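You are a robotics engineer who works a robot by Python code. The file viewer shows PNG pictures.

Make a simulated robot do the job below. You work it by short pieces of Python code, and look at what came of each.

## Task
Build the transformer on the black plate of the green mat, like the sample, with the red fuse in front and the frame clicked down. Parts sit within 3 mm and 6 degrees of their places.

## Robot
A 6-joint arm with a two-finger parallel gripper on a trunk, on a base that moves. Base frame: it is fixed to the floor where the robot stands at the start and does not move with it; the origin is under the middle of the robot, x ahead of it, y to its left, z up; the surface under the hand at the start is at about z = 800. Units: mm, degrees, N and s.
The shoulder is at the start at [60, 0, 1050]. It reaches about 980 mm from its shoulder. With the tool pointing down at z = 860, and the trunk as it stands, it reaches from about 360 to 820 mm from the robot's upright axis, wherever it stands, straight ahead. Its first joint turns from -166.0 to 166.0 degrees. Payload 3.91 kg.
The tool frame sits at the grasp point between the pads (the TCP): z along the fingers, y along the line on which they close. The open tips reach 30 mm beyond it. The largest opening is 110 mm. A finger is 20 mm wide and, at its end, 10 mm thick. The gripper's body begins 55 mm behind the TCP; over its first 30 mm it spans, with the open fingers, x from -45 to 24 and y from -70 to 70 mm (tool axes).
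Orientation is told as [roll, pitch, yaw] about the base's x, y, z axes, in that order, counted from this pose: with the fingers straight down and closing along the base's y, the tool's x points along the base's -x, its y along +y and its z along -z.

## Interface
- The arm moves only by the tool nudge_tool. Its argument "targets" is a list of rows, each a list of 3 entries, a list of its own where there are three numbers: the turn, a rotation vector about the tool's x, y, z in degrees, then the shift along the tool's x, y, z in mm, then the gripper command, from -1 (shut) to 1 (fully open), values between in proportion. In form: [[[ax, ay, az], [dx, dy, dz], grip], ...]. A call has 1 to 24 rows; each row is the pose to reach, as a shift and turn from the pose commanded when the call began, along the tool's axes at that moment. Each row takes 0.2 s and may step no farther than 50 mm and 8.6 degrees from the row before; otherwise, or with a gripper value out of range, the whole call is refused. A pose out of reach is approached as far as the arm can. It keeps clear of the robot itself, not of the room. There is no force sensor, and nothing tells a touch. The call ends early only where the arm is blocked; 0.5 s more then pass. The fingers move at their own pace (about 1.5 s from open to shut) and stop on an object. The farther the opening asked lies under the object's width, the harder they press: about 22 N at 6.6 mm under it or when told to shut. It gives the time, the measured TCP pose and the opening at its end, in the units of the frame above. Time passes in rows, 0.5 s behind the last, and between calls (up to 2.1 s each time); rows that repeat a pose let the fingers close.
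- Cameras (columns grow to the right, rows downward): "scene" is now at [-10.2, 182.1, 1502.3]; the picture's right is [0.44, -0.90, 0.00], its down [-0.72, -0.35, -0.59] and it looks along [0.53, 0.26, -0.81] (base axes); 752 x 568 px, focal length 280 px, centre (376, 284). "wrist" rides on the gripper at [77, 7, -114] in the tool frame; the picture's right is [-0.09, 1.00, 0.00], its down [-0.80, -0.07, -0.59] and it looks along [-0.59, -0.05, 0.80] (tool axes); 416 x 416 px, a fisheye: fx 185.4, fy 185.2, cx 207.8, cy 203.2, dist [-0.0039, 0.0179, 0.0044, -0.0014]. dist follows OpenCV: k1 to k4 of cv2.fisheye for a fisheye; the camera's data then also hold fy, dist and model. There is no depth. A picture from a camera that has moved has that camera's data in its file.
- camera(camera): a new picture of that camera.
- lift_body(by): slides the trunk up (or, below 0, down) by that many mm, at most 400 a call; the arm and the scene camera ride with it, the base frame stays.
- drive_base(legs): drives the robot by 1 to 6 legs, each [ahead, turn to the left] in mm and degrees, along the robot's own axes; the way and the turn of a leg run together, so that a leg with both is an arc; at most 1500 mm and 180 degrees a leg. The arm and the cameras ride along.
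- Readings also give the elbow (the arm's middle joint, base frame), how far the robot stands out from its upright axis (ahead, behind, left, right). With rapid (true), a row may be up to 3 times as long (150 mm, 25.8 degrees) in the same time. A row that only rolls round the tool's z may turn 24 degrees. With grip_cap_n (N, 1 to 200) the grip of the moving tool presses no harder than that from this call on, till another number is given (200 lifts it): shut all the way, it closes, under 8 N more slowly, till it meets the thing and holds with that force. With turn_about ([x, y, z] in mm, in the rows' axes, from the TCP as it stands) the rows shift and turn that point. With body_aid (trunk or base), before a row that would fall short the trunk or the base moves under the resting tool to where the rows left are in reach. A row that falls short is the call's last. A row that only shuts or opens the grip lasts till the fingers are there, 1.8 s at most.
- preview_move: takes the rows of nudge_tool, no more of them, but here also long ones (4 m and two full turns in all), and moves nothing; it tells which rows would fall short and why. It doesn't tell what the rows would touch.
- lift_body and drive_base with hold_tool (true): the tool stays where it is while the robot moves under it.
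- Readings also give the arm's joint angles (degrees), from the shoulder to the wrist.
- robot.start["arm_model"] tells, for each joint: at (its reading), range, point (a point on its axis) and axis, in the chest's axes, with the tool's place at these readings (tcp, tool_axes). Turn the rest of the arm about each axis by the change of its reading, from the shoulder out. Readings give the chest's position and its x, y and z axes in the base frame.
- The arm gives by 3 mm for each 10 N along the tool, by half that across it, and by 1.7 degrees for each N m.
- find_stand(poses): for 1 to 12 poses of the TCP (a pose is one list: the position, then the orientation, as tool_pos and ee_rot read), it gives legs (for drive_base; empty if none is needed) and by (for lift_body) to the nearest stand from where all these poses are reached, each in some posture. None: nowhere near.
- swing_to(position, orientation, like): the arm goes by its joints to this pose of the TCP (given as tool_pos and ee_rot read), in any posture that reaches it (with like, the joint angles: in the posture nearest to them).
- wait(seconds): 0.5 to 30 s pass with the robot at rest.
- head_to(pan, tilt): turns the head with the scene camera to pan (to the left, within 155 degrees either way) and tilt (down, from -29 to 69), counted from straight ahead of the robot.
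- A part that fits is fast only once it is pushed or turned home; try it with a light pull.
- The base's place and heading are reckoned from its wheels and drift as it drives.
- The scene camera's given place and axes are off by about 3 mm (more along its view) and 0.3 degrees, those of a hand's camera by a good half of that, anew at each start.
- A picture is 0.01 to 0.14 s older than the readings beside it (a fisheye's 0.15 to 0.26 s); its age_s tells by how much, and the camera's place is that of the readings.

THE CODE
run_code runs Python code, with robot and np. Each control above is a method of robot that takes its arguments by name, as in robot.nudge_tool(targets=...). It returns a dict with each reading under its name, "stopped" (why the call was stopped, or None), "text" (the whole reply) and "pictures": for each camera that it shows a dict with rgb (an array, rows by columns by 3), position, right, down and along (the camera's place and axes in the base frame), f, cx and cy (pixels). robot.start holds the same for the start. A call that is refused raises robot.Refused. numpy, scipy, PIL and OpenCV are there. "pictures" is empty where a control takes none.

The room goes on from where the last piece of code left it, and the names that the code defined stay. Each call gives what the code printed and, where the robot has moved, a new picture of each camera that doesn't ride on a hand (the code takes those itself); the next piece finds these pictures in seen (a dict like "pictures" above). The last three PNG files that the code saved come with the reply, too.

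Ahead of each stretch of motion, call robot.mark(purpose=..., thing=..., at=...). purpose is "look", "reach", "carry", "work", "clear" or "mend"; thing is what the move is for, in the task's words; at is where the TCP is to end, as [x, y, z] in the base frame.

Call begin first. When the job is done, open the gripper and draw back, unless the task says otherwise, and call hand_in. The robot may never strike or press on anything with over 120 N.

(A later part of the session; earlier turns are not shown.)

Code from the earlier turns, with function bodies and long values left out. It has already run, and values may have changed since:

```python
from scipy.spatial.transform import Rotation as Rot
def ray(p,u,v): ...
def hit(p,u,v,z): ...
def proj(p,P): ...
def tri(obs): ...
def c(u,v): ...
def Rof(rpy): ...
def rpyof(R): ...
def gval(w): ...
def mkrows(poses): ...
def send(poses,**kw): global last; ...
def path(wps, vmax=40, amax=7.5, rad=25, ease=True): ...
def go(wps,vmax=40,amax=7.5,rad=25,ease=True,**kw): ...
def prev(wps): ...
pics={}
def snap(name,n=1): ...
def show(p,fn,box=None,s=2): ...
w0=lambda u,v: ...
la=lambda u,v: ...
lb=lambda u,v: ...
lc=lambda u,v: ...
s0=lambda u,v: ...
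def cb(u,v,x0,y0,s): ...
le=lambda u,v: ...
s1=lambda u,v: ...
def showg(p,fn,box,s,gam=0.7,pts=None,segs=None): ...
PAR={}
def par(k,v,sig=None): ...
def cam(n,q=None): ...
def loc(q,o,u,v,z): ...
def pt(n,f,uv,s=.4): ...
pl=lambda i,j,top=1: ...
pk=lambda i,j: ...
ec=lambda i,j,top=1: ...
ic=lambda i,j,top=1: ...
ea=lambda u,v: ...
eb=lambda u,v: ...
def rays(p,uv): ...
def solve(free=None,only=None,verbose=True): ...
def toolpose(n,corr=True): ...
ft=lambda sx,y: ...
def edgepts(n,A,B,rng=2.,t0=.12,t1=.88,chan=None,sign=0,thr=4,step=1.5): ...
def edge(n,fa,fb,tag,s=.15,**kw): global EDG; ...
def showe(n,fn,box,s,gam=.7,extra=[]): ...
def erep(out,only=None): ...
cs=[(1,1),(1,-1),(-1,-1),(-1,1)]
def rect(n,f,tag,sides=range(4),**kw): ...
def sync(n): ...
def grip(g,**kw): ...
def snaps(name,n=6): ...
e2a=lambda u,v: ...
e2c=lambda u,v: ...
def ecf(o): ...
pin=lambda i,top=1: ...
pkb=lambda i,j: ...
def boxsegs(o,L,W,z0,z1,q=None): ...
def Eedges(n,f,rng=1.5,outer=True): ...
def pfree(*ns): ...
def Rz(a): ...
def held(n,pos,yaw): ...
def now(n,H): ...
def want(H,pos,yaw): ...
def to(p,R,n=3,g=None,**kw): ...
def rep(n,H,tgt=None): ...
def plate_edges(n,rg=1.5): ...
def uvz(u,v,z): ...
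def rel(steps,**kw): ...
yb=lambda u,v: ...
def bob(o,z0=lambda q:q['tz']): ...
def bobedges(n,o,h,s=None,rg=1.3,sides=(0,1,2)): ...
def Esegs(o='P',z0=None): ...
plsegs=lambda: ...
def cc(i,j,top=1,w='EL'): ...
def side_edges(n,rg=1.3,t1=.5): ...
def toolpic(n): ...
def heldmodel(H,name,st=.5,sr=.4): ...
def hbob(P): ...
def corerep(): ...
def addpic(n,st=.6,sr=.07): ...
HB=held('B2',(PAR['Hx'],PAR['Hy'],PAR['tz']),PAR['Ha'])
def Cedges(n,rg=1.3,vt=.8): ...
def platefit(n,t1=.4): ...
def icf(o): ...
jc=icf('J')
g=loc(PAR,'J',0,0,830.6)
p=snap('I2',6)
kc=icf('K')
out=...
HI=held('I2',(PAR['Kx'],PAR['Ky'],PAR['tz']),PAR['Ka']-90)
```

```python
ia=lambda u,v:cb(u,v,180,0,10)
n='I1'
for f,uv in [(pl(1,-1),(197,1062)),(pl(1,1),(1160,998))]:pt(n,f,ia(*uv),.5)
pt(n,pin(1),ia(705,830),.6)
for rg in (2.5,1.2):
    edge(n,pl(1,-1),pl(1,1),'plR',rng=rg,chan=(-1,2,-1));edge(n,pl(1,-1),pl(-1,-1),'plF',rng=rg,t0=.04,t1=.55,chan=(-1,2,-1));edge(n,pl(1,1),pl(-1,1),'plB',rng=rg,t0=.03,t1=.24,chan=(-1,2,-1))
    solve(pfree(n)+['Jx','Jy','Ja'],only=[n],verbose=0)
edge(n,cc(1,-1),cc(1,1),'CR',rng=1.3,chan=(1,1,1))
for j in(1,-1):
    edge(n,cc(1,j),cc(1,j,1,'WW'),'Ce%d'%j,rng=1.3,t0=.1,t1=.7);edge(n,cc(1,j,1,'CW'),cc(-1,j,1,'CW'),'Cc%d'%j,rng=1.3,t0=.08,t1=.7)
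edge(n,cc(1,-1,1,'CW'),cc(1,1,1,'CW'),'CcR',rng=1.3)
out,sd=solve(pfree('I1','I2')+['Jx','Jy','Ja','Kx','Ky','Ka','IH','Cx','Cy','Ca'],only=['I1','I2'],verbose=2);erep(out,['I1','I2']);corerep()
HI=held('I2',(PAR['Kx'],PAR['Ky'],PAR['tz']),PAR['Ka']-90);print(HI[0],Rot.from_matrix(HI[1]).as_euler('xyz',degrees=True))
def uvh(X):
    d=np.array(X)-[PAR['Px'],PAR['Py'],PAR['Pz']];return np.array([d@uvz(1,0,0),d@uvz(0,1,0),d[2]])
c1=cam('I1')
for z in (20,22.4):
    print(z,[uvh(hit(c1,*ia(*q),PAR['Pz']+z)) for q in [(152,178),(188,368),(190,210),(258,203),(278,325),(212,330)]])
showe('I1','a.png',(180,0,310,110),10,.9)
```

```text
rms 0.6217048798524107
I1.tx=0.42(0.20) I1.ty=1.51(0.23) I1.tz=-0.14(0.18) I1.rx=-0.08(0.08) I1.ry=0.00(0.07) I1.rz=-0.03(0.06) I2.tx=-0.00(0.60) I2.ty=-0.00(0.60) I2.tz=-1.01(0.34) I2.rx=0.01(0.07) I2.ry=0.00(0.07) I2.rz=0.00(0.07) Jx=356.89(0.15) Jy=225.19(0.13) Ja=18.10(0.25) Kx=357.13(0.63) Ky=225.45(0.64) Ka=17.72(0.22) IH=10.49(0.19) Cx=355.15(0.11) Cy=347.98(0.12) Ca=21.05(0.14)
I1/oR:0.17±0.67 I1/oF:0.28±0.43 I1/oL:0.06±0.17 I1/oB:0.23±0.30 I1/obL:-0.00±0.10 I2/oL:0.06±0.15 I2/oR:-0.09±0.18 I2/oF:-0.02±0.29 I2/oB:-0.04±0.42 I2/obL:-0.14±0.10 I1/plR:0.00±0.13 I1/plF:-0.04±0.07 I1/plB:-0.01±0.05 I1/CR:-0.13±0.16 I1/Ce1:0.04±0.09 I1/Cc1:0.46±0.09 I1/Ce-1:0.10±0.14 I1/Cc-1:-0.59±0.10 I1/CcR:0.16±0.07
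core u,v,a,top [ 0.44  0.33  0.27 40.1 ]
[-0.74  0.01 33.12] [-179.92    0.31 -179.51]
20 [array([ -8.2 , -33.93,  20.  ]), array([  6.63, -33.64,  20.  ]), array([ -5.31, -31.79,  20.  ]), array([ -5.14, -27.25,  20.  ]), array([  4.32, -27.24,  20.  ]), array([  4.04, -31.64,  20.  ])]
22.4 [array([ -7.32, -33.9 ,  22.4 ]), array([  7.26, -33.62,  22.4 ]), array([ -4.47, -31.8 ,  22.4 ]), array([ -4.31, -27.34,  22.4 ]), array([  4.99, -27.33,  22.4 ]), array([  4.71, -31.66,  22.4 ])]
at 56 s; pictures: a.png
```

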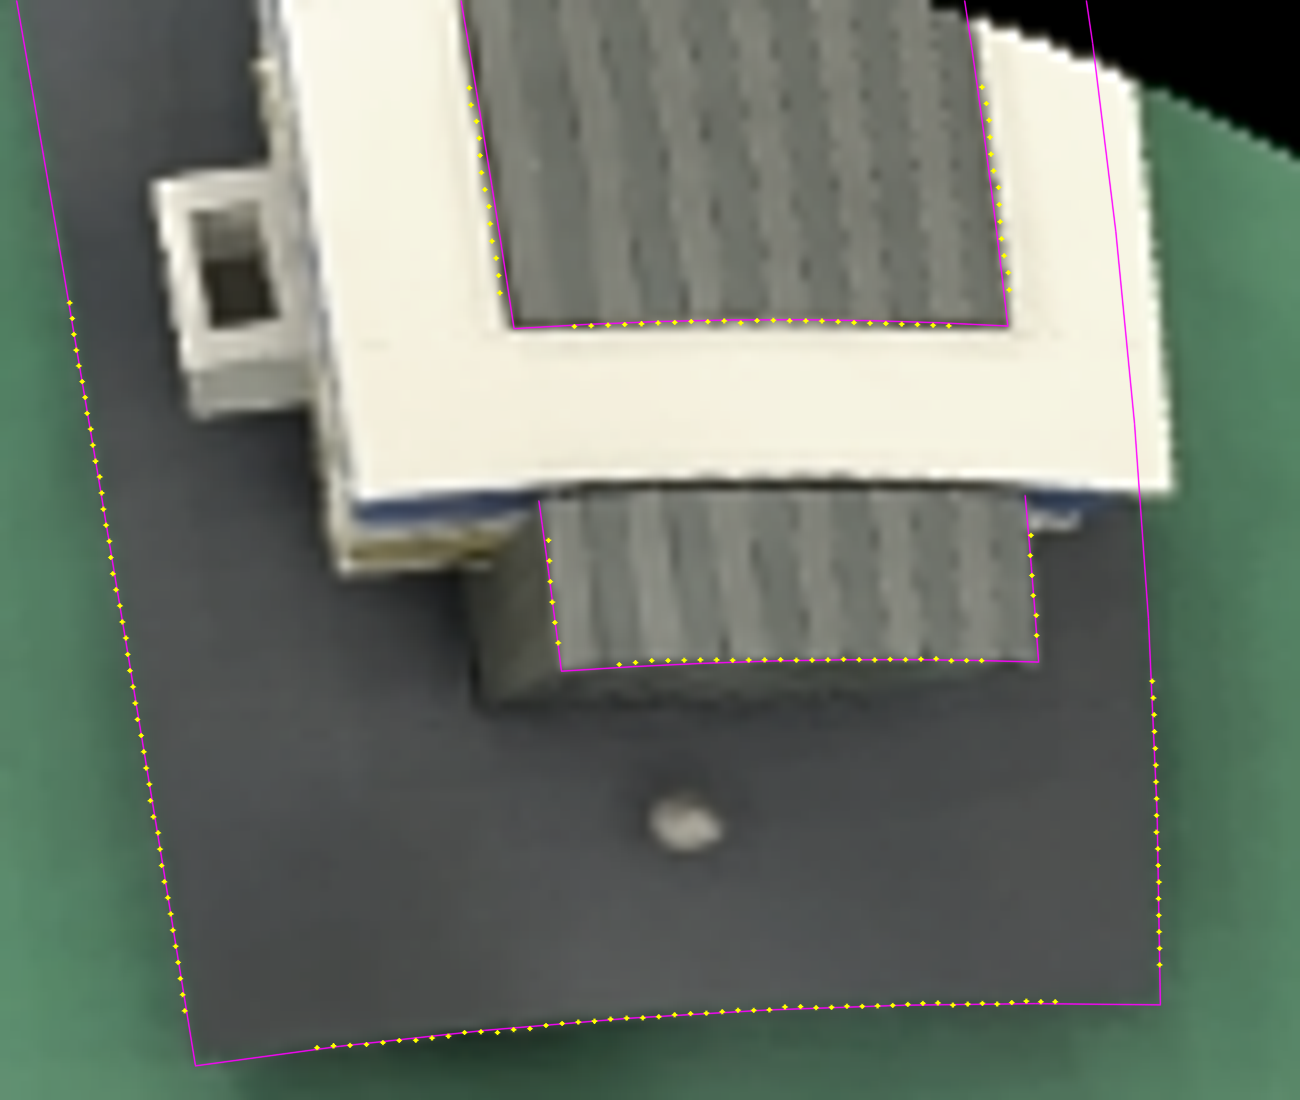

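```python
c0=loc(PAR,'P',.15,.33,0);par('Cx',c0[0],.2);par('Cy',c0[1],.2);par('Ca',PAR['Pa']+.15,.15)
sync('I2')
tp,tR=want(HI,loc(PAR,'P',.1,.25,PAR['Cz']+PAR['EH']+3.2),PAR['Pa']+.1);e=rpyof(tR);print(tp,e)
robot.mark(purpose='carry',thing='I core',at=[tp[0],tp[1],tp[2]-3.2])
go([((357,227,905),-55,None),((tp[0],tp[1],912),e-[0,0,4],None),(tp,e,None)],vmax=32,amax=8.2,rad=28)
robot.wait(seconds=.5)
p=snap('I3',6);addpic('I3');rep('I3',HI)
def frontfit(n,t1=.5):
    for rg in (2.2,1.2):
        edge(n,pl(1,-1),pl(1,1),'plR',t0=.05,t1=t1,rng=rg);edge(n,pl(-1,-1),pl(-1,1),'plL',t0=.05,t1=t1,rng=rg)
        edge(n,pl(1,-1,0),pl(-1,-1,0),'plbF',rng=rg,chan=(-1,2,-1));out,sd=solve(pfree(n),only=[n],verbose=2 if rg<2 else 0)
    erep(out,[n])
frontfit('I3');rep('I3',HI)
pose,P_,fk=heldmodel(HI,'hi');hi=lambda i,j,top=1:(lambda q:P_(q,i*q['EL']/2,j*q['ET']/2,top*q['IH']));n=toolpic('I3')
rect(n,hi,'o',[1,3],rng=1.3);rect(n,hi,'o',[0,2],rng=1.3,chan=(1,0,-.5))
out,sd=solve(fk,only=[n]);erep(out,[n]);HI2=pose(PAR);rep('I3',HI2)
showe('I3','a.png',(130,90,290,230),8,extra=Esegs('C',PAR['Cz']));showg(p,'b.png',(150,110,270,220),11)
```

```text
sync [0.44 2.16 0.58] [-0.07  0.32  0.07]
[354.43 348.1  885.94] [-0.07  0.32 21.36]
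t 59.3 pos [354.1, 346.8, 885.0] rot [-0.2, 0.4, 21.5] w 65.8 cmd [354.43 348.1  885.94] [-0.07  0.32 21.36] stopped None
part at u,v,h [ 0.69 -0.57 42.98] tilt/yaw [-0.2   0.06  0.1 ]
rms 0.22216891395590985
I3.tx=0.05(0.24) I3.ty=-0.35(0.25) I3.tz=-0.25(0.25) I3.rx=-0.02(0.07) I3.ry=-0.00(0.06) I3.rz=-0.00(0.07)
I3/plR:0.01±0.13 I3/plL:-0.02±0.17 I3/plbF:0.00±0.09
part at u,v,h [ 1.08 -0.66 42.73] tilt/yaw [-0.21  0.07  0.1 ]
rms 0.7793558710055442
hitx=-0.16(0.17) hity=-0.01(0.08) hitz=0.31(0.24) hirx=-0.14(0.36) hiry=-0.19(0.32) hirz=-0.37(0.26)
TI3/oF:-0.04±0.46 TI3/oB:-0.04±0.21 TI3/oR:0.05±0.17 TI3/oL:-0.02±0.68
part at u,v,h [ 1.08 -0.5  42.42] tilt/yaw [-0.07 -0.12  0.47]
at 60 s; pictures: scene, a.png, b.png
```

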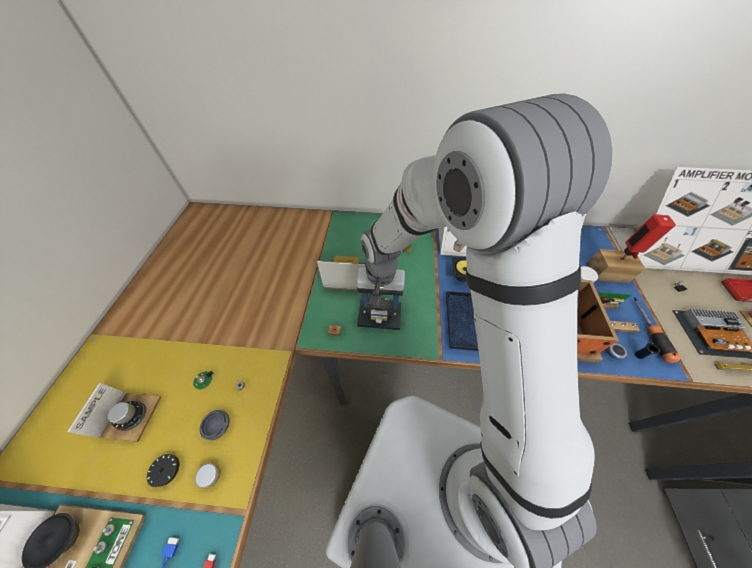

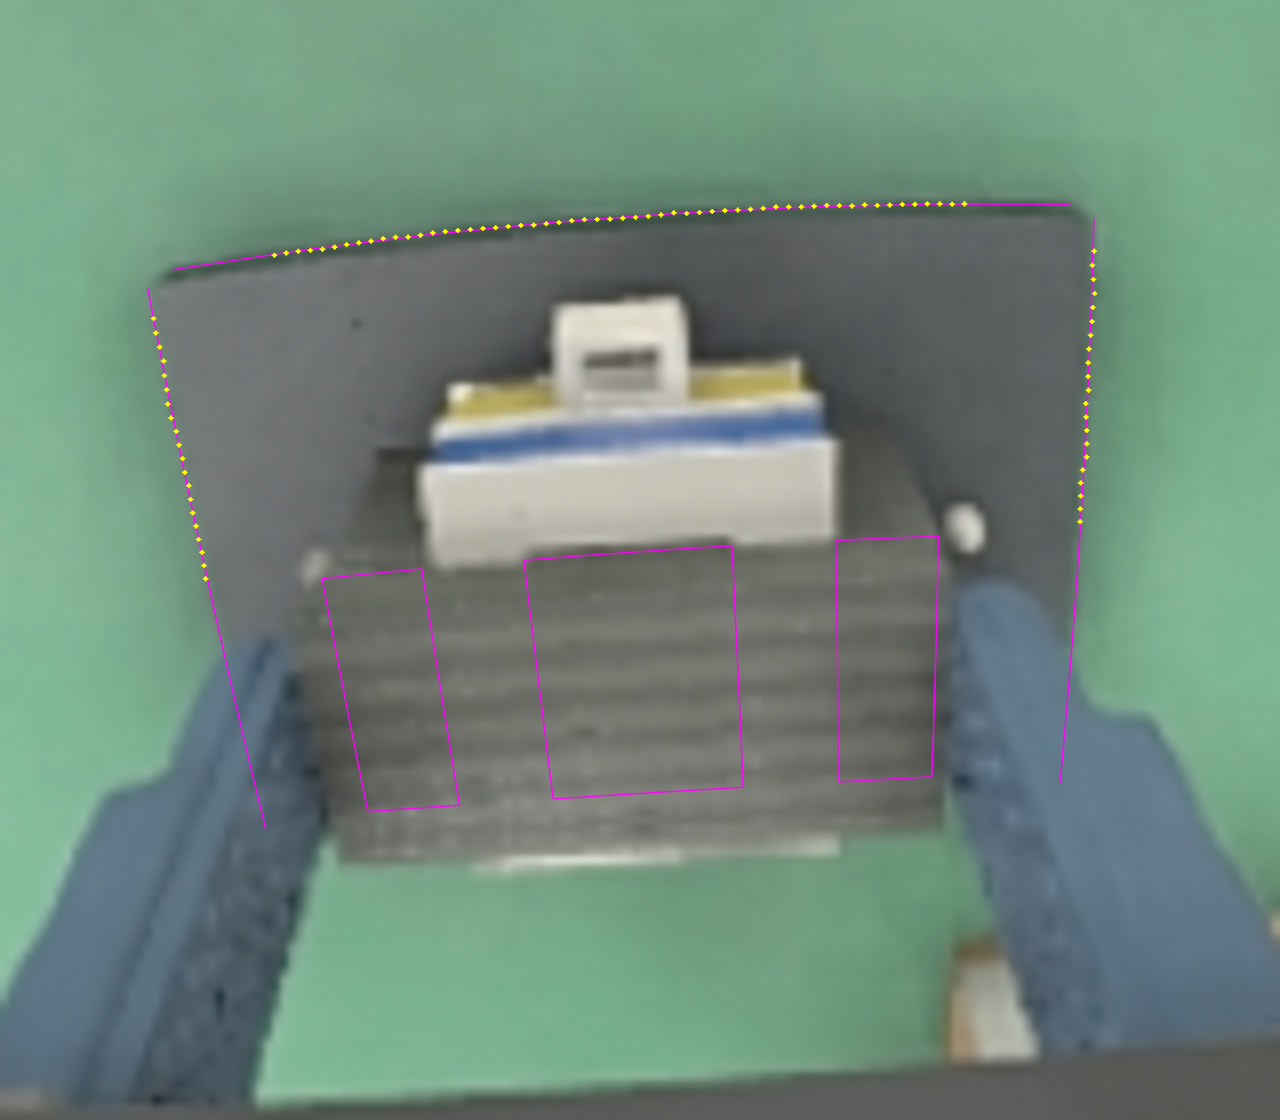

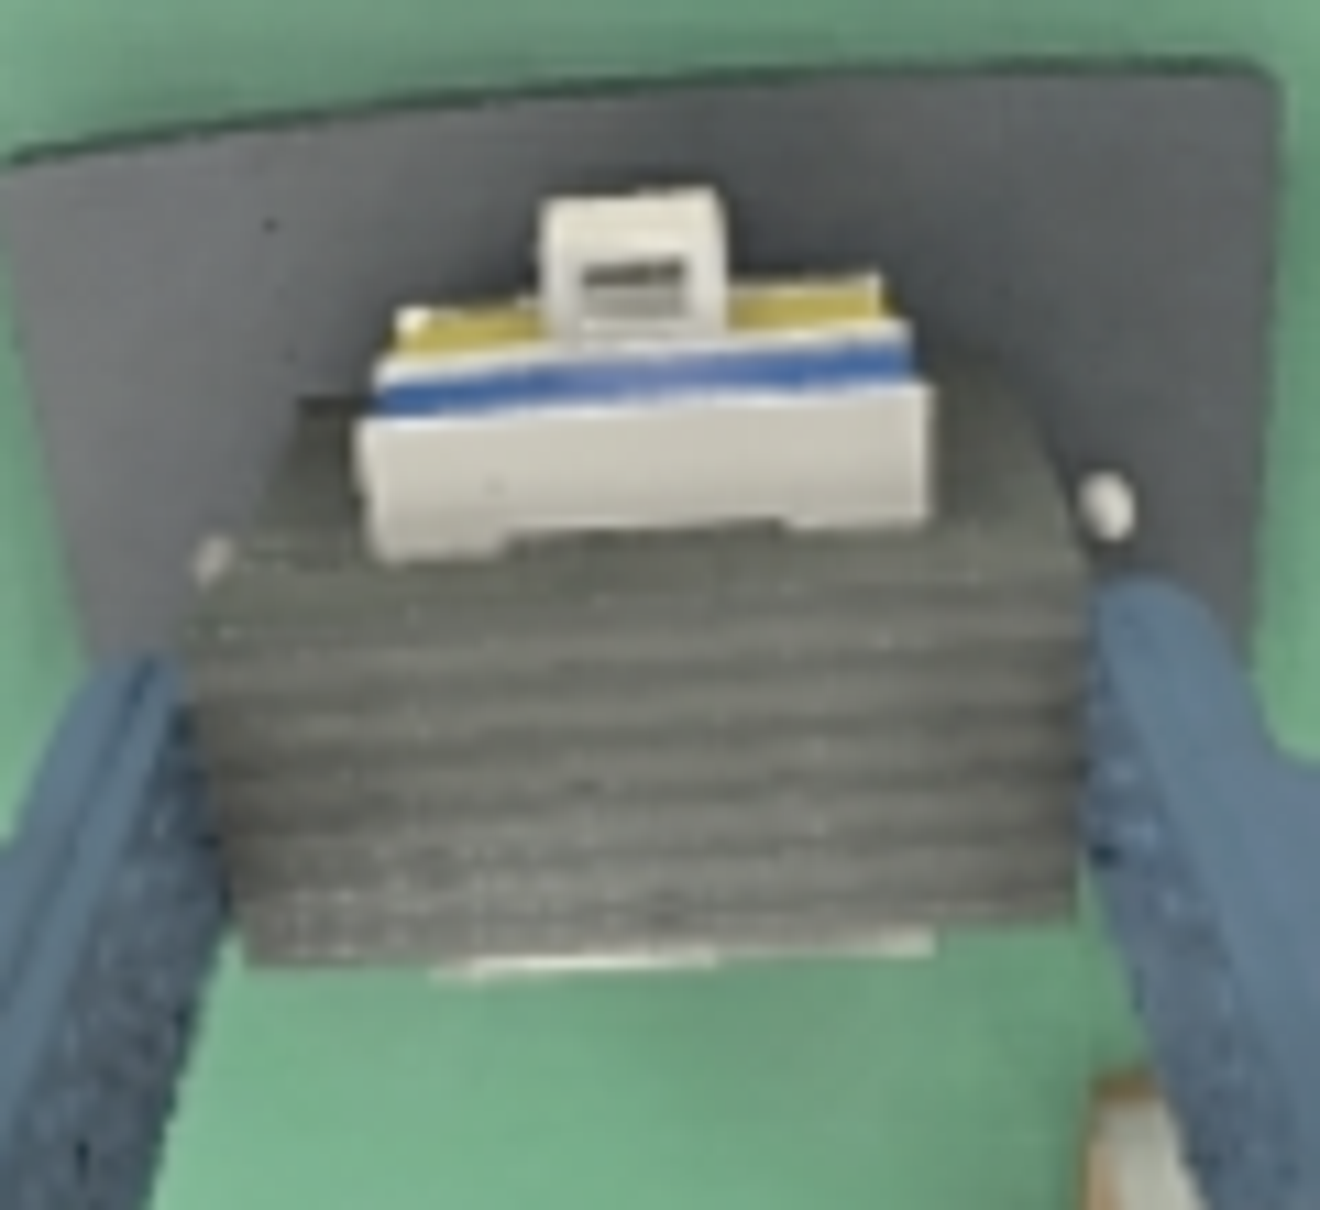

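```python
HI=((HI[0]+HI2[0])/2,HI2[1]);sync('I3')
tp,tR=want(HI,loc(PAR,'P',.1,.25,PAR['Cz']+PAR['EH']),PAR['Pa']+.1)
send([(tp+[0,0,1.8],tR,-1),(tp+[0,0,.9],tR,-1),(tp+[0,0,-.2],tR,-1)])
robot.wait(seconds=.5)
p=snap('I4',6);addpic('I4');rep('I4',HI);frontfit('I4');rep('I4',HI)
showg(p,'b.png',(150,110,270,220),11,.6)
```

```text
sync [-0.51 -1.11 -0.57] [-0.21  0.07 -0.  ]
t 60.6 pos [355.2, 349.0, 883.5] rot [-0.2, 0.4, 20.9] w 65.8 cmd [354.42 348.19 882.7 ] [-0.22  0.51 20.99] stopped None
part at u,v,h [-0.11  1.26 39.94] tilt/yaw [ 0.01 -0.07  0.05]
rms 0.2316903560558864
I4.tx=-0.43(0.25) I4.ty=-0.23(0.25) I4.tz=0.44(0.25) I4.rx=-0.01(0.07) I4.ry=0.01(0.07) I4.rz=-0.00(0.07)
I4/plR:-0.03±0.13 I4/plL:0.03±0.15 I4/plbF:0.02±0.10
part at u,v,h [-0.03  0.73 40.36] tilt/yaw [ 0.01 -0.05  0.05]
at 61 s; pictures: scene, b.png
```

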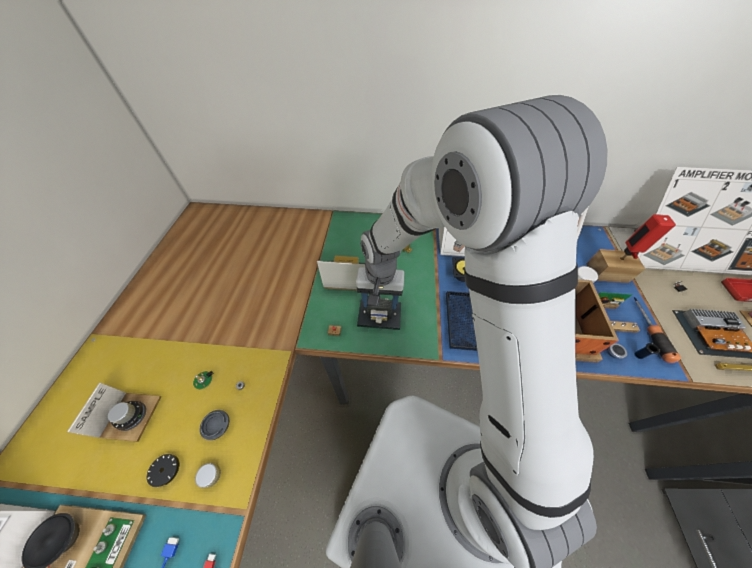

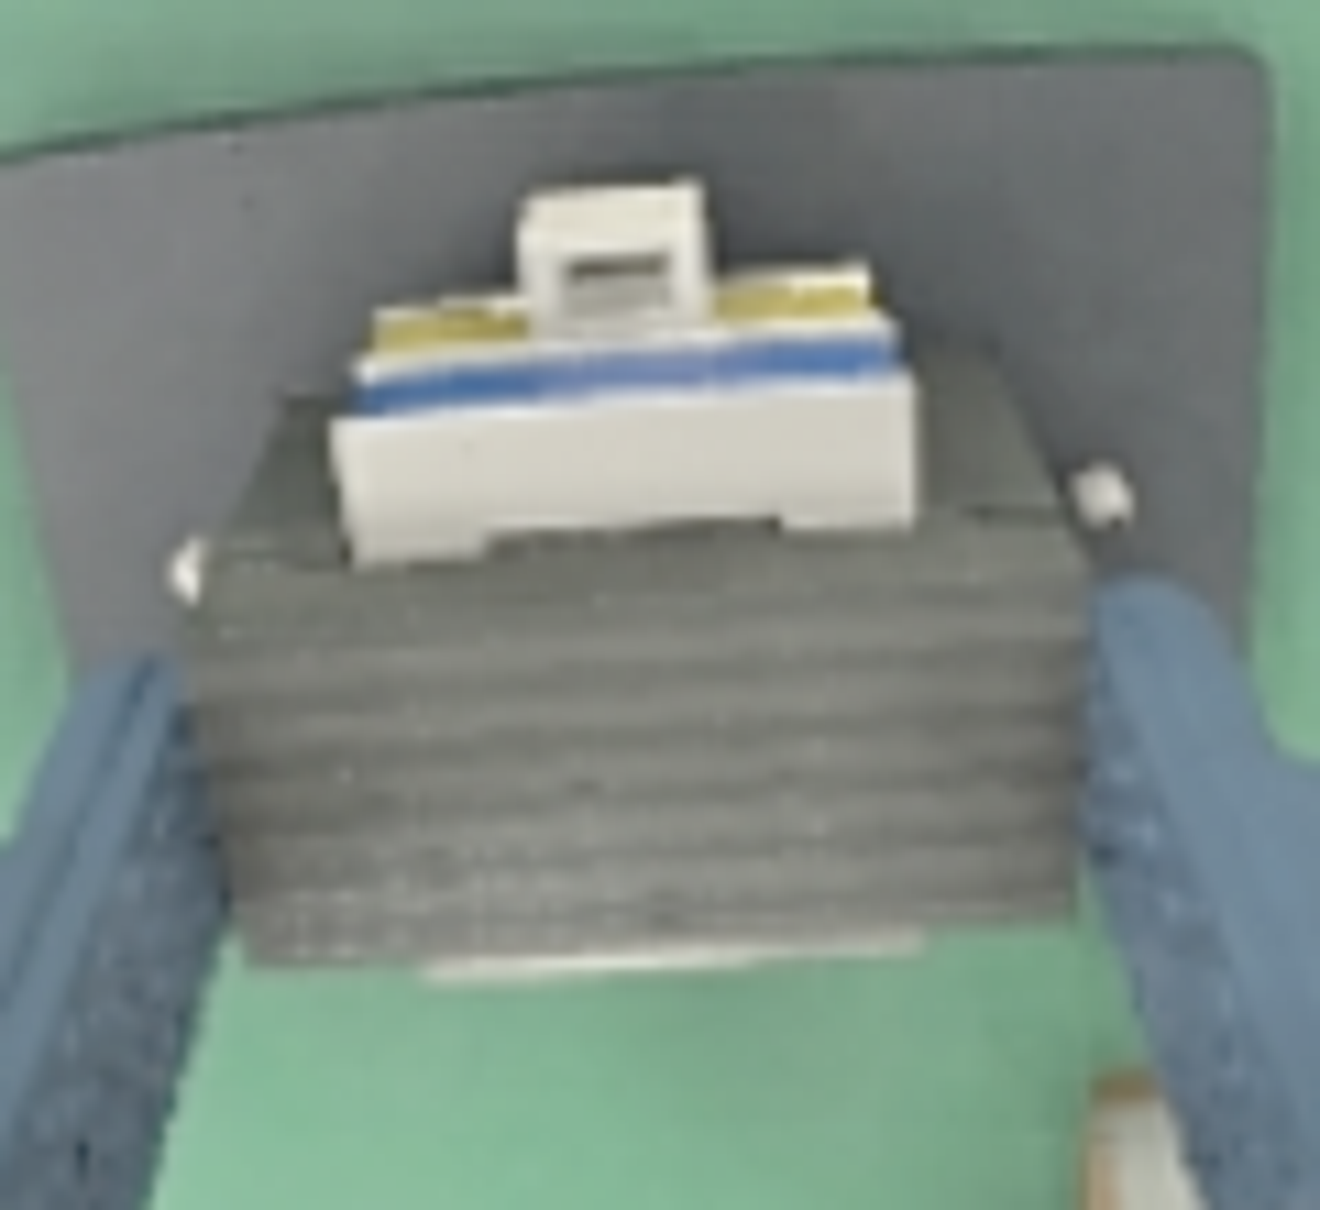

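```python
sync('I4')
rel([(0,-.6,0),(0,-.6,-.4)])
robot.wait(seconds=.5)
p=snap('I5',6);addpic('I5');frontfit('I5');rep('I5',HI)
showg(p,'b.png',(150,110,270,220),11,.6)
# frame model from pictures at hand
showg(pics['B1'],'a.png',(288,155,392,240),13,.8)
```

```text
sync [0.38 0.28 0.46] [ 0.01 -0.05 -0.05]
t 61.6 pos [355.7, 347.9, 883.6] rot [-0.2, 0.3, 20.8] w 65.8 cmd [354.24 348.26 882.75] [-0.21  0.46 20.95] stopped None
rms 0.21917352428452966
I5.tx=-0.35(0.25) I5.ty=-0.39(0.25) I5.tz=-0.06(0.25) I5.rx=-0.02(0.07) I5.ry=0.01(0.07) I5.rz=0.00(0.07)
I5/plR:-0.00±0.14 I5/plL:-0.00±0.15 I5/plbF:0.01±0.07
part at u,v,h [-0.    0.04 40.39] tilt/yaw [ 0.12 -0.16 -0.  ]
at 62 s; pictures: scene, b.png, a.png
```

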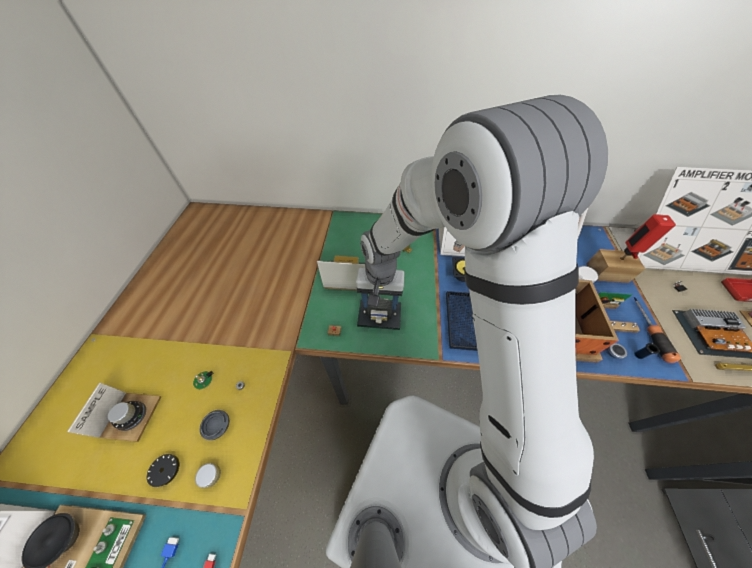

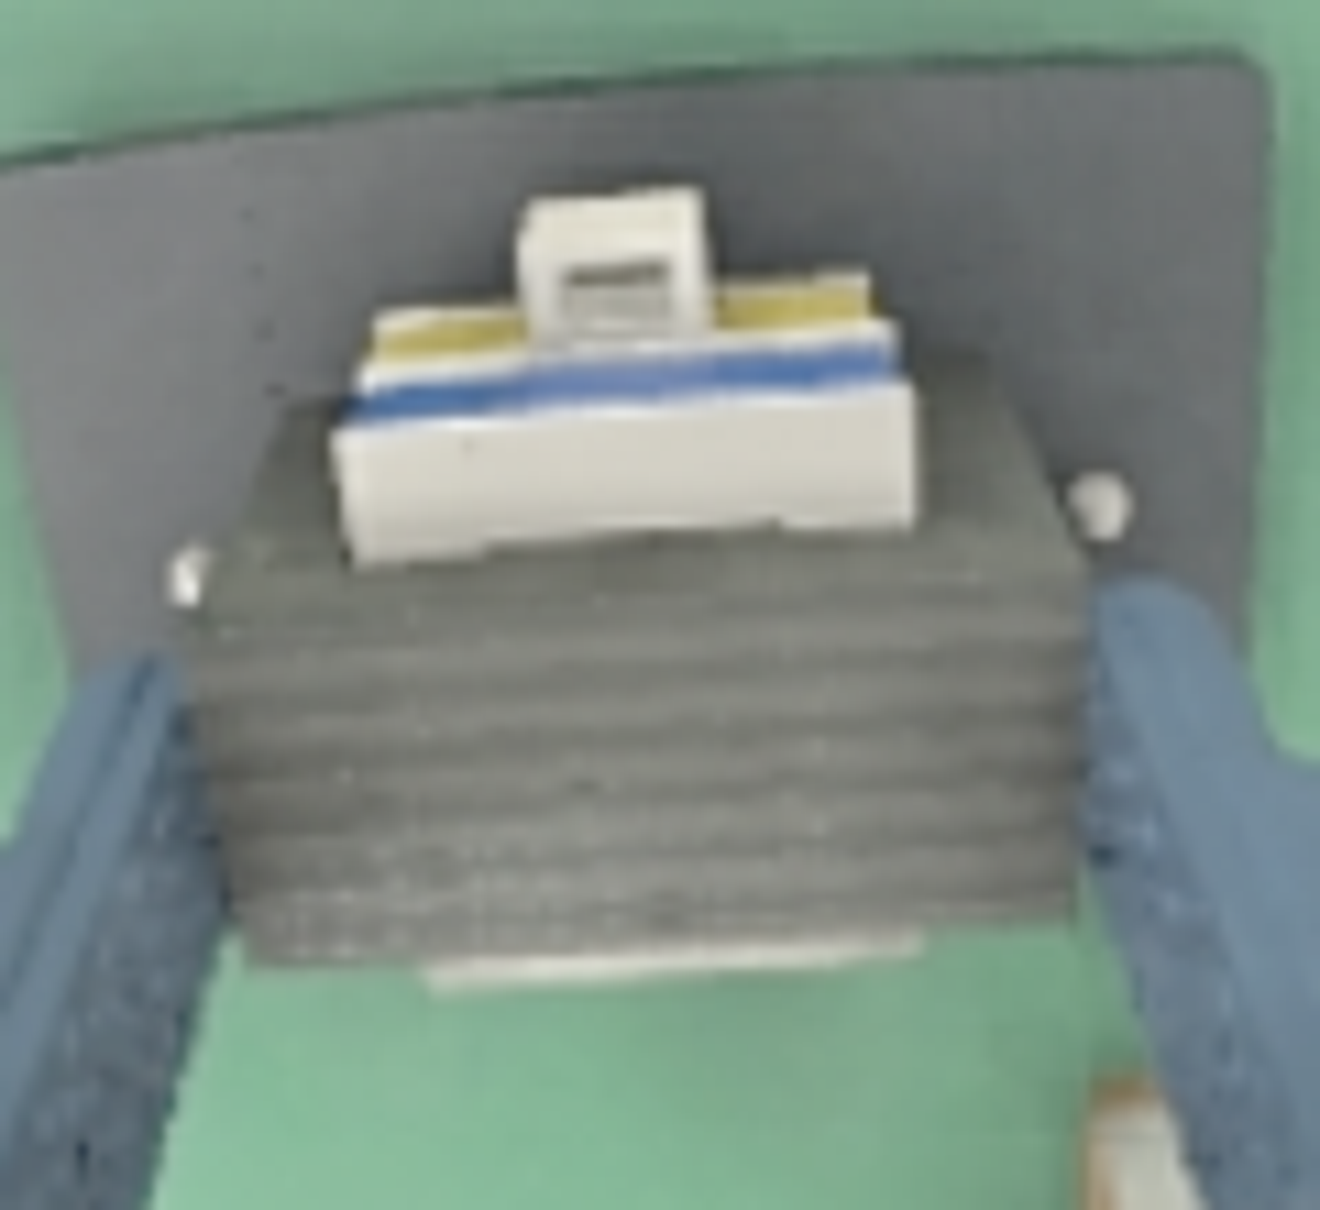

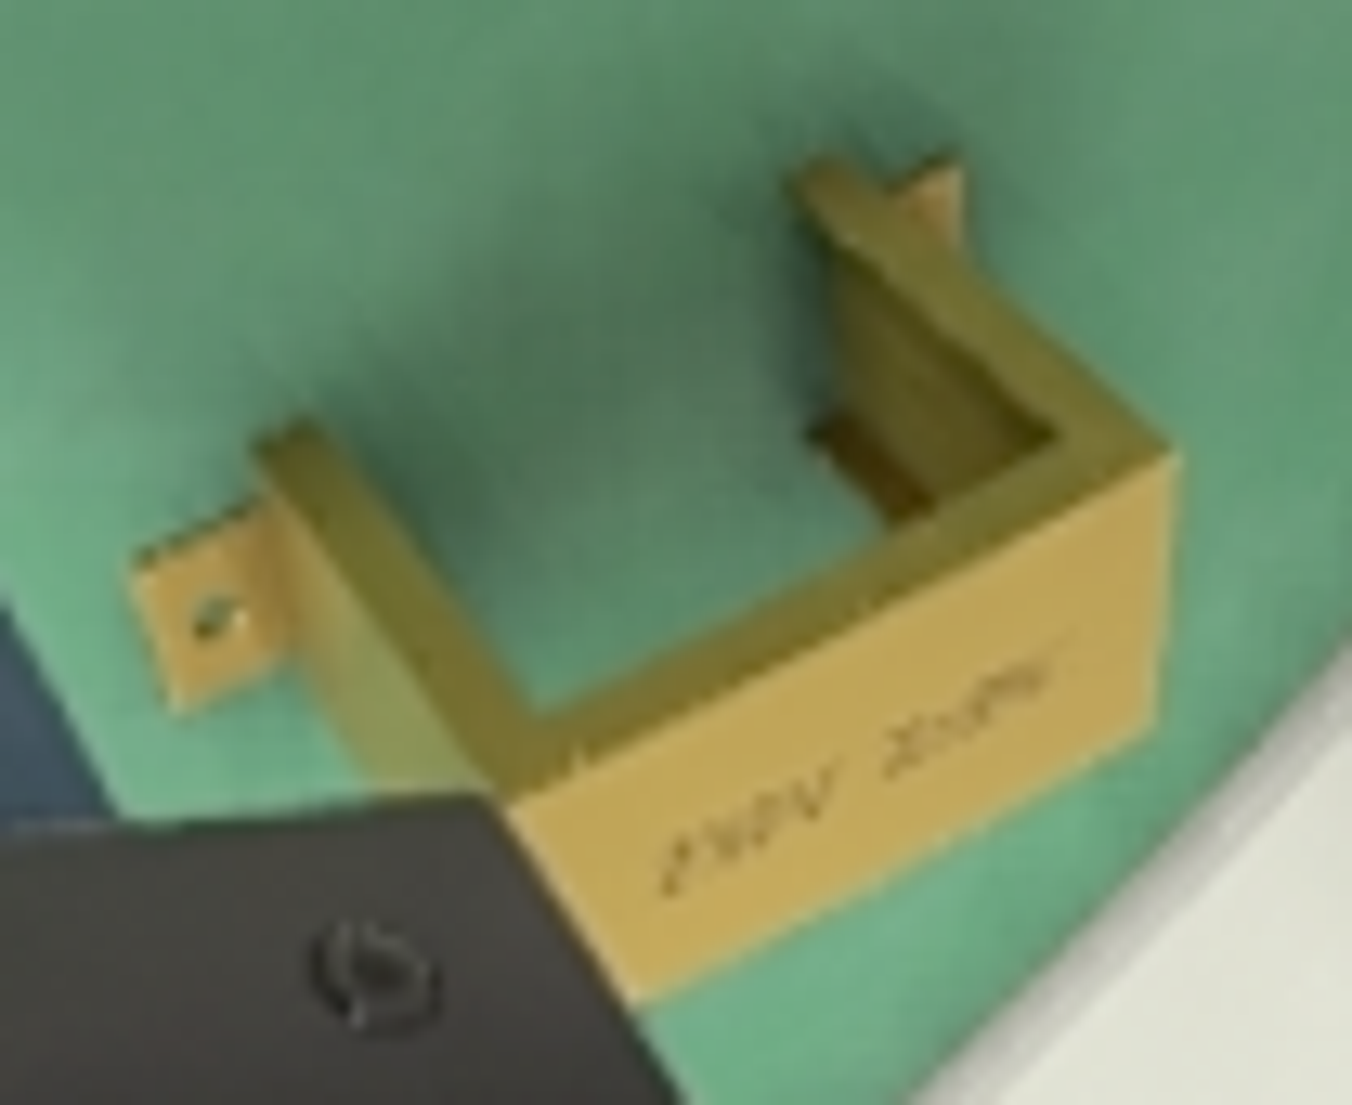

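```python
for k,v in dict(Mx=632,My=412,Ma=-13.3,ML=72,MW=35,MH=53.5,FL=102,FW=18,FT=2,HD=87,LW=8,LH=8).items():par(k,v)
def frame(P):
    top=lambda i,j,t=1:(lambda q:P(q,i*q['ML']/2,j*q['MW']/2,t*q['MH']))
    foot=lambda i,j,t=1,w='FL':(lambda q:P(q,i*q[w]/2,j*q['FW']/2,t*q['FT']))
    hole=lambda i:(lambda q:P(q,i*q['HD']/2,0,q['FT']))
    lip=lambda i,j,t=0:(lambda q:P(q,i*(q['ML']/2-q['LW']),j*q['MW']/2,t*(q['MH']-q['LH'])))
    return top,foot,hole,lip
onT=lambda o:(lambda q,u,v,z:loc(q,o,u,v,q['tz']+z))
mt,mf,mh,ml=frame(onT('M'))
yc=lambda u,v:cb(u,v,90,0,10);ba=lambda u,v:cb(u,v,288,155,13)
for f,uv in [(mt(1,1),(124,695)),(mt(1,-1),(268,700)),(mt(-1,-1),(290,1042)),(mt(-1,1),(163,1022)),(mf(1,1),(300,562)),(mf(1,-1),(378,564)),(mh(1),(338,598))]:pt('L1',f,lc(*uv),.4)
for f,uv in [(mt(-1,1),(102,572)),(mt(-1,-1),(488,678)),(mf(-1,1),(374,775)),(mf(-1,-1),(545,830)),(mh(-1),(481,738)),(mt(-1,-1,0),(668,714)),(ml(-1,-1),(690,655)),(ml(1,-1),(938,155)),(mt(1,-1,0),(968,95))]:pt('Y1',f,yc(*uv),.4)
for f,uv in [(mt(-1,-1),(1180,452)),(mt(-1,1),(1157,727)),(mt(1,1),(638,1012)),(mt(1,-1),(503,808)),(mf(1,-1),(128,572)),(mf(1,1),(178,718)),(mh(1),(222,617)),(mt(1,-1,0),(250,447)),(ml(1,-1),(305,413)),(ml(-1,-1),(790,180)),(ml(1,-1,1),(538,712)),(ml(-1,-1,1),(1062,435)),(mf(-1,-1),(962,165))]:pt('B1',f,ba(*uv),.4)
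for f,uv in [(mt(1,1),(440,1008)),(mt(1,-1),(472,935)),(mt(-1,-1),(568,967)),(mt(-1,1),(537,1033))]:pt('W0',f,w0(*uv),.6)
mk=['Mx','My','Ma','ML','MW','MH','FL','FW','FT','HD','LW','LH']
out,sd=solve(mk+pfree('Y1','B1')+['Yx','Yy','Dx','Dy'],only=['L1','Y1','B1','W0'],verbose=2)
print('speaker card corner',uvh(hit(cam('S0'),443,255,800)),'frame',uvh([PAR['Mx'],PAR['My'],800]))
prev([((355,348,940),21,1),((500,360,950),95,1),((632,412,930),166,1),((632,412,852),166,1)])
```

```text
rms 0.9540734413503825
Mx=638.70(0.41) My=410.31(0.26) Ma=-12.88(0.19) ML=70.94(0.33) MW=34.99(0.41) MH=52.88(0.39) FL=102.12(0.50) FW=20.46(0.49) FT=1.58(0.53) HD=87.54(0.66) LW=6.82(0.27) LH=7.49(0.54) Y1.tx=0.88(0.41) Y1.ty=-1.14(0.41) Y1.tz=-0.07(0.25) Y1.rx=-0.07(0.08) Y1.ry=-0.06(0.08) Y1.rz=-0.02(0.07) B1.tx=-0.32(0.44) B1.ty=-0.35(0.35) B1.tz=-0.17(0.29) B1.rx=0.00(0.06) B1.ry=0.01(0.06) B1.rz=-0.00(0.06) Yx=553.58(0.38) Yy=536.15(0.36) Dx=505.01(0.38) Dy=316.74(0.33)
speaker card corner [192.89 249.02  -9.52] frame [ 42.74 287.55  -9.52]
every row is in reach
at 62 s; pictures: scene
```

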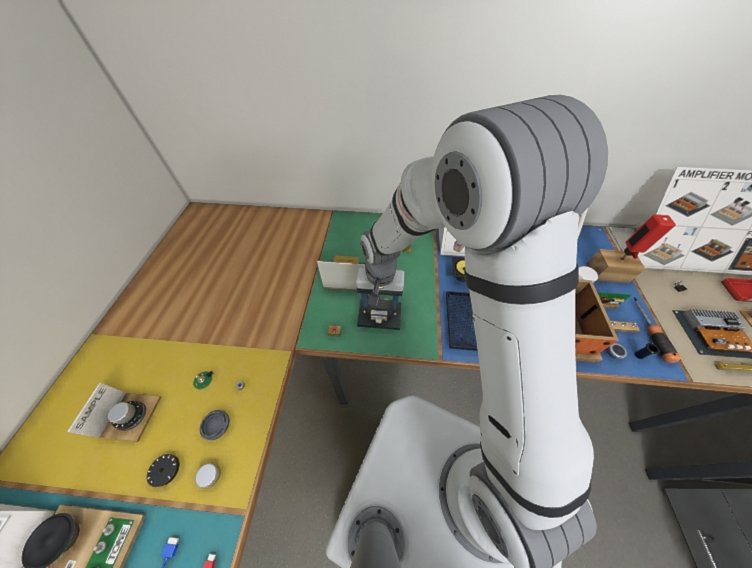

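```python
robot.mark(purpose='clear',thing='I core',at=[354.3,348.2,925])
grip(gval(80))
robot.mark(purpose='reach',thing='frame',at=[638.7,410.3,853])
ps=path([((354.3,348.2,922),23,None),((480,345,955),85,gval(86)),((638.7,410.3,935),160,gval(86)),((638.7,410.3,897),167.1,gval(86))],42,8.3,32)
print(len(ps),[ (int(q[0][2]),round(np.linalg.norm(q[0][:2]-[414,421]))) for q in ps])
send(ps)
robot.wait(seconds=.5)
p=snap('M1',6);addpic('M1')
def fsegs(P,q=None):
    q=q or PAR;t,f,h,l=frame(P);s=[]
    for i in range(4):
        s.append((t(*cs[i])(q),t(*cs[(i+1)%4])(q)));s.append((t(*cs[i])(q),t(*cs[i],0)(q)))
    for i in(1,-1):
        s.append((f(i,1)(q),f(i,-1)(q)))
        for j in(1,-1):s.append((f(i,j)(q),f(i,j,1,'ML')(q)))
    return s
showg(cam('M1'),'a.png',(130,100,290,230),8,.8,segs=fsegs(onT('M')));show(p,'b.png',s=2)
```

```text
t 62.9 pos [355.8, 348.9, 881.4] rot [-0.2, 0.3, 20.9] w 79.5 cmd [354.24 348.26 882.75] [-0.21  0.46 20.95] stopped None
20 [(905, 94), (923, 86), (929, 79), (934, 75), (938, 74), (942, 77), (947, 83), (950, 91), (952, 100), (952, 109), (950, 119), (948, 131), (946, 144), (944, 158), (941, 173), (939, 189), (937, 204), (930, 219), (911, 225), (897, 225)]
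t 67.3 pos [639.2, 410.6, 896.4] rot [0.0, -0.2, 167.3] w 85.5 cmd [638.7 410.3 897. ] [  0.    0.  167.1] stopped None
at 68 s; pictures: scene, a.png, b.png
```

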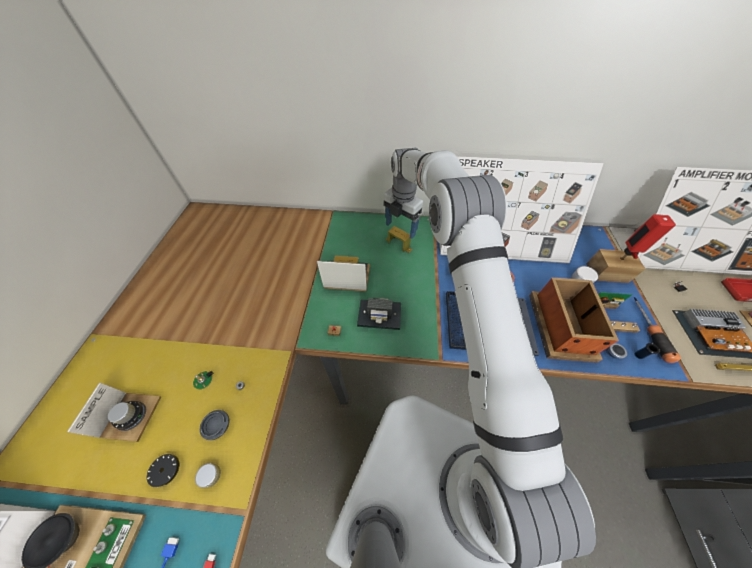

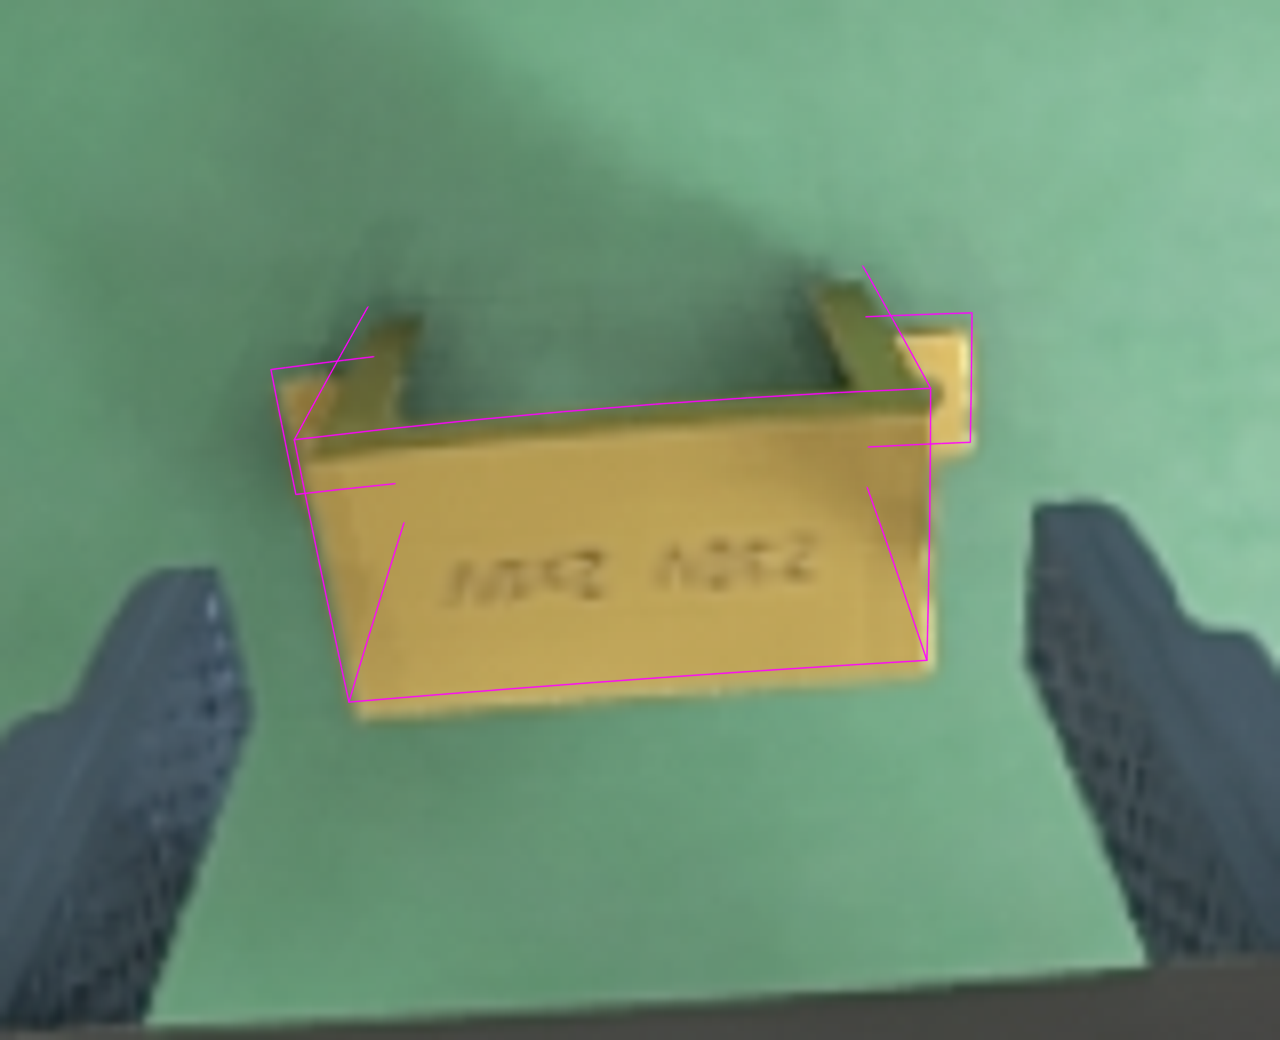

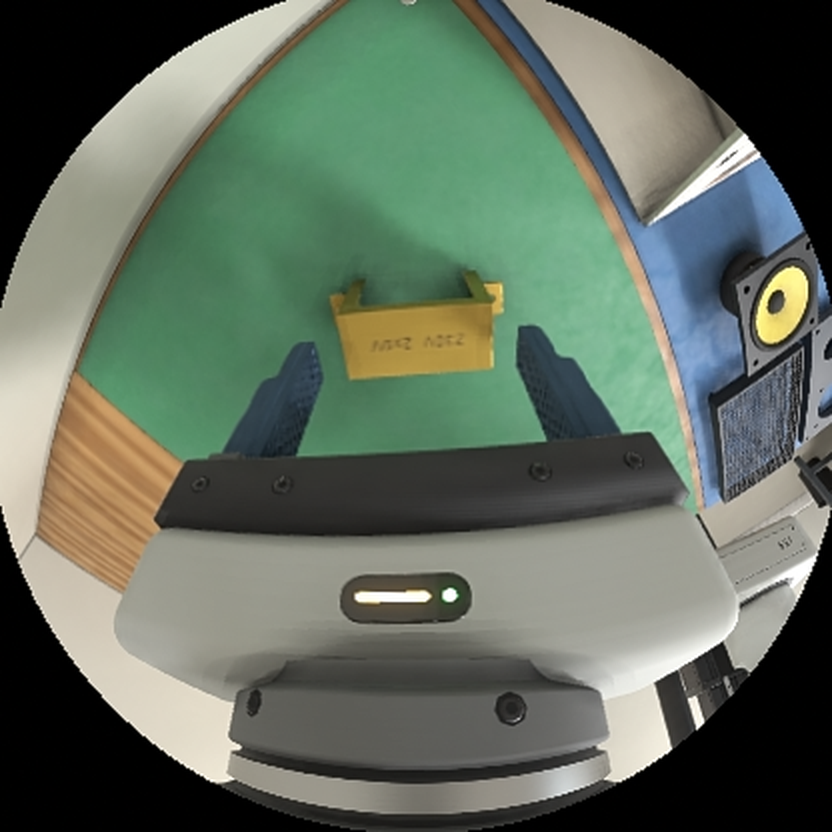

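```python
for k in 'xya':par('N'+k,PAR['M'+k])
PAR['Na']+=180
nt,nf,nh,nl=frame(onT('N'));ma=lambda u,v:cb(u,v,130,100,8)
for f,uv in [(nt(1,-1),(303,462)),(nt(-1,-1),(935,412)),(nt(-1,1),(936,676)),(nt(1,1),(356,722)),(nf(-1,-1),(973,330)),(nf(-1,1),(973,457)),(nf(1,-1),(278,384)),(nt(-1,-1,0),(863,282)),(nl(-1,-1),(812,285)),(nl(1,-1),(423,315))]:pt('M1',f,ma(*uv),.5)
solve(['Nx','Ny','Na'],only=['M1'],verbose=0)
rect('M1',nt,'t',rng=1.3);edge('M1',nf(-1,-1),nf(-1,1),'fL',rng=1.3)
out,sd=solve(['Nx','Ny','Na','ML','MW','MH'],only=['M1','L1','Y1','B1'],verbose=2);erep(out,['M1','L1','Y1','B1'])
sync('M1')
g=loc(PAR,'N',0,0,853.5);print(g)
go([(g,PAR['Na'],gval(81))],vmax=18)
grip(-1)
robot.wait(seconds=.5)
p=snap('M2',6);addpic('M2')
showg(cam('M2'),'a.png',(130,100,290,230),8,.8,segs=fsegs(onT('N')))
```

```text
rms 0.9032940403818854
Nx=635.98(0.11) Ny=410.49(0.07) Na=167.36(0.18) ML=70.77(0.14) MW=34.77(0.13) MH=52.89(0.19)
L1/plR:0.00±0.13 L1/plF:-0.08±0.12 L1/plL:-0.19±0.18 L1/plB:-0.01±0.21 L1/pkR:-0.12±0.05 L1/pkF:-0.08±0.15 L1/pkL:0.08±0.14 L1/pkB:-0.09±0.18 L1/IL:-0.09±0.13 L1/IB:-0.04±0.11 Y1/YoR:0.11±0.10 Y1/YoF:-0.04±0.10 Y1/YoL:0.19±0.18 Y1/YoB1:-0.02±0.12 Y1/YoB2:0.17±0.09 Y1/YhR:0.02±0.16 Y1/YhF:-0.07±0.28 Y1/YhL:-0.11±0.17 Y1/YhbL:0.04±0.11 Y1/YsL:0.03±0.14 Y1/YsB:-0.00±0.12 L1/BoR:-0.06±0.04 L1/BoF:0.02±0.02 L1/BoB:-0.11±0.03 L1/BhF:-0.11±0.01 L1/BhL:0.07±0.04 B1/oR:-0.06±0.10 B1/oF:0.01±0.07 B1/oL:0.03±0.14 B1/oB:0.00±0.17 B1/hR:-0.03±0.13 B1/hL:-0.13±0.14 M1/tR:0.10±0.10 M1/tF:0.05±0.17 M1/tL:-0.05±0.41 M1/tB:0.05±0.17 M1/fL:0.26±0.26
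sync [-0.08 -0.54 -1.37] [ 0.11 -0.03  0.07]
[635.98 410.49 853.5 ]
t 69.1 pos [636.9, 411.6, 853.9] rot [0.3, 0.1, 167.1] w 81.3 cmd [635.98 410.49 853.5 ] [  0.     0.   167.36] stopped None
t 70.3 pos [636.7, 411.3, 853.6] rot [0.3, 0.1, 167.1] w 70.6 cmd [635.98 410.49 853.5 ] [  0.     0.   167.36] stopped None
at 71 s; pictures: scene, a.png
```

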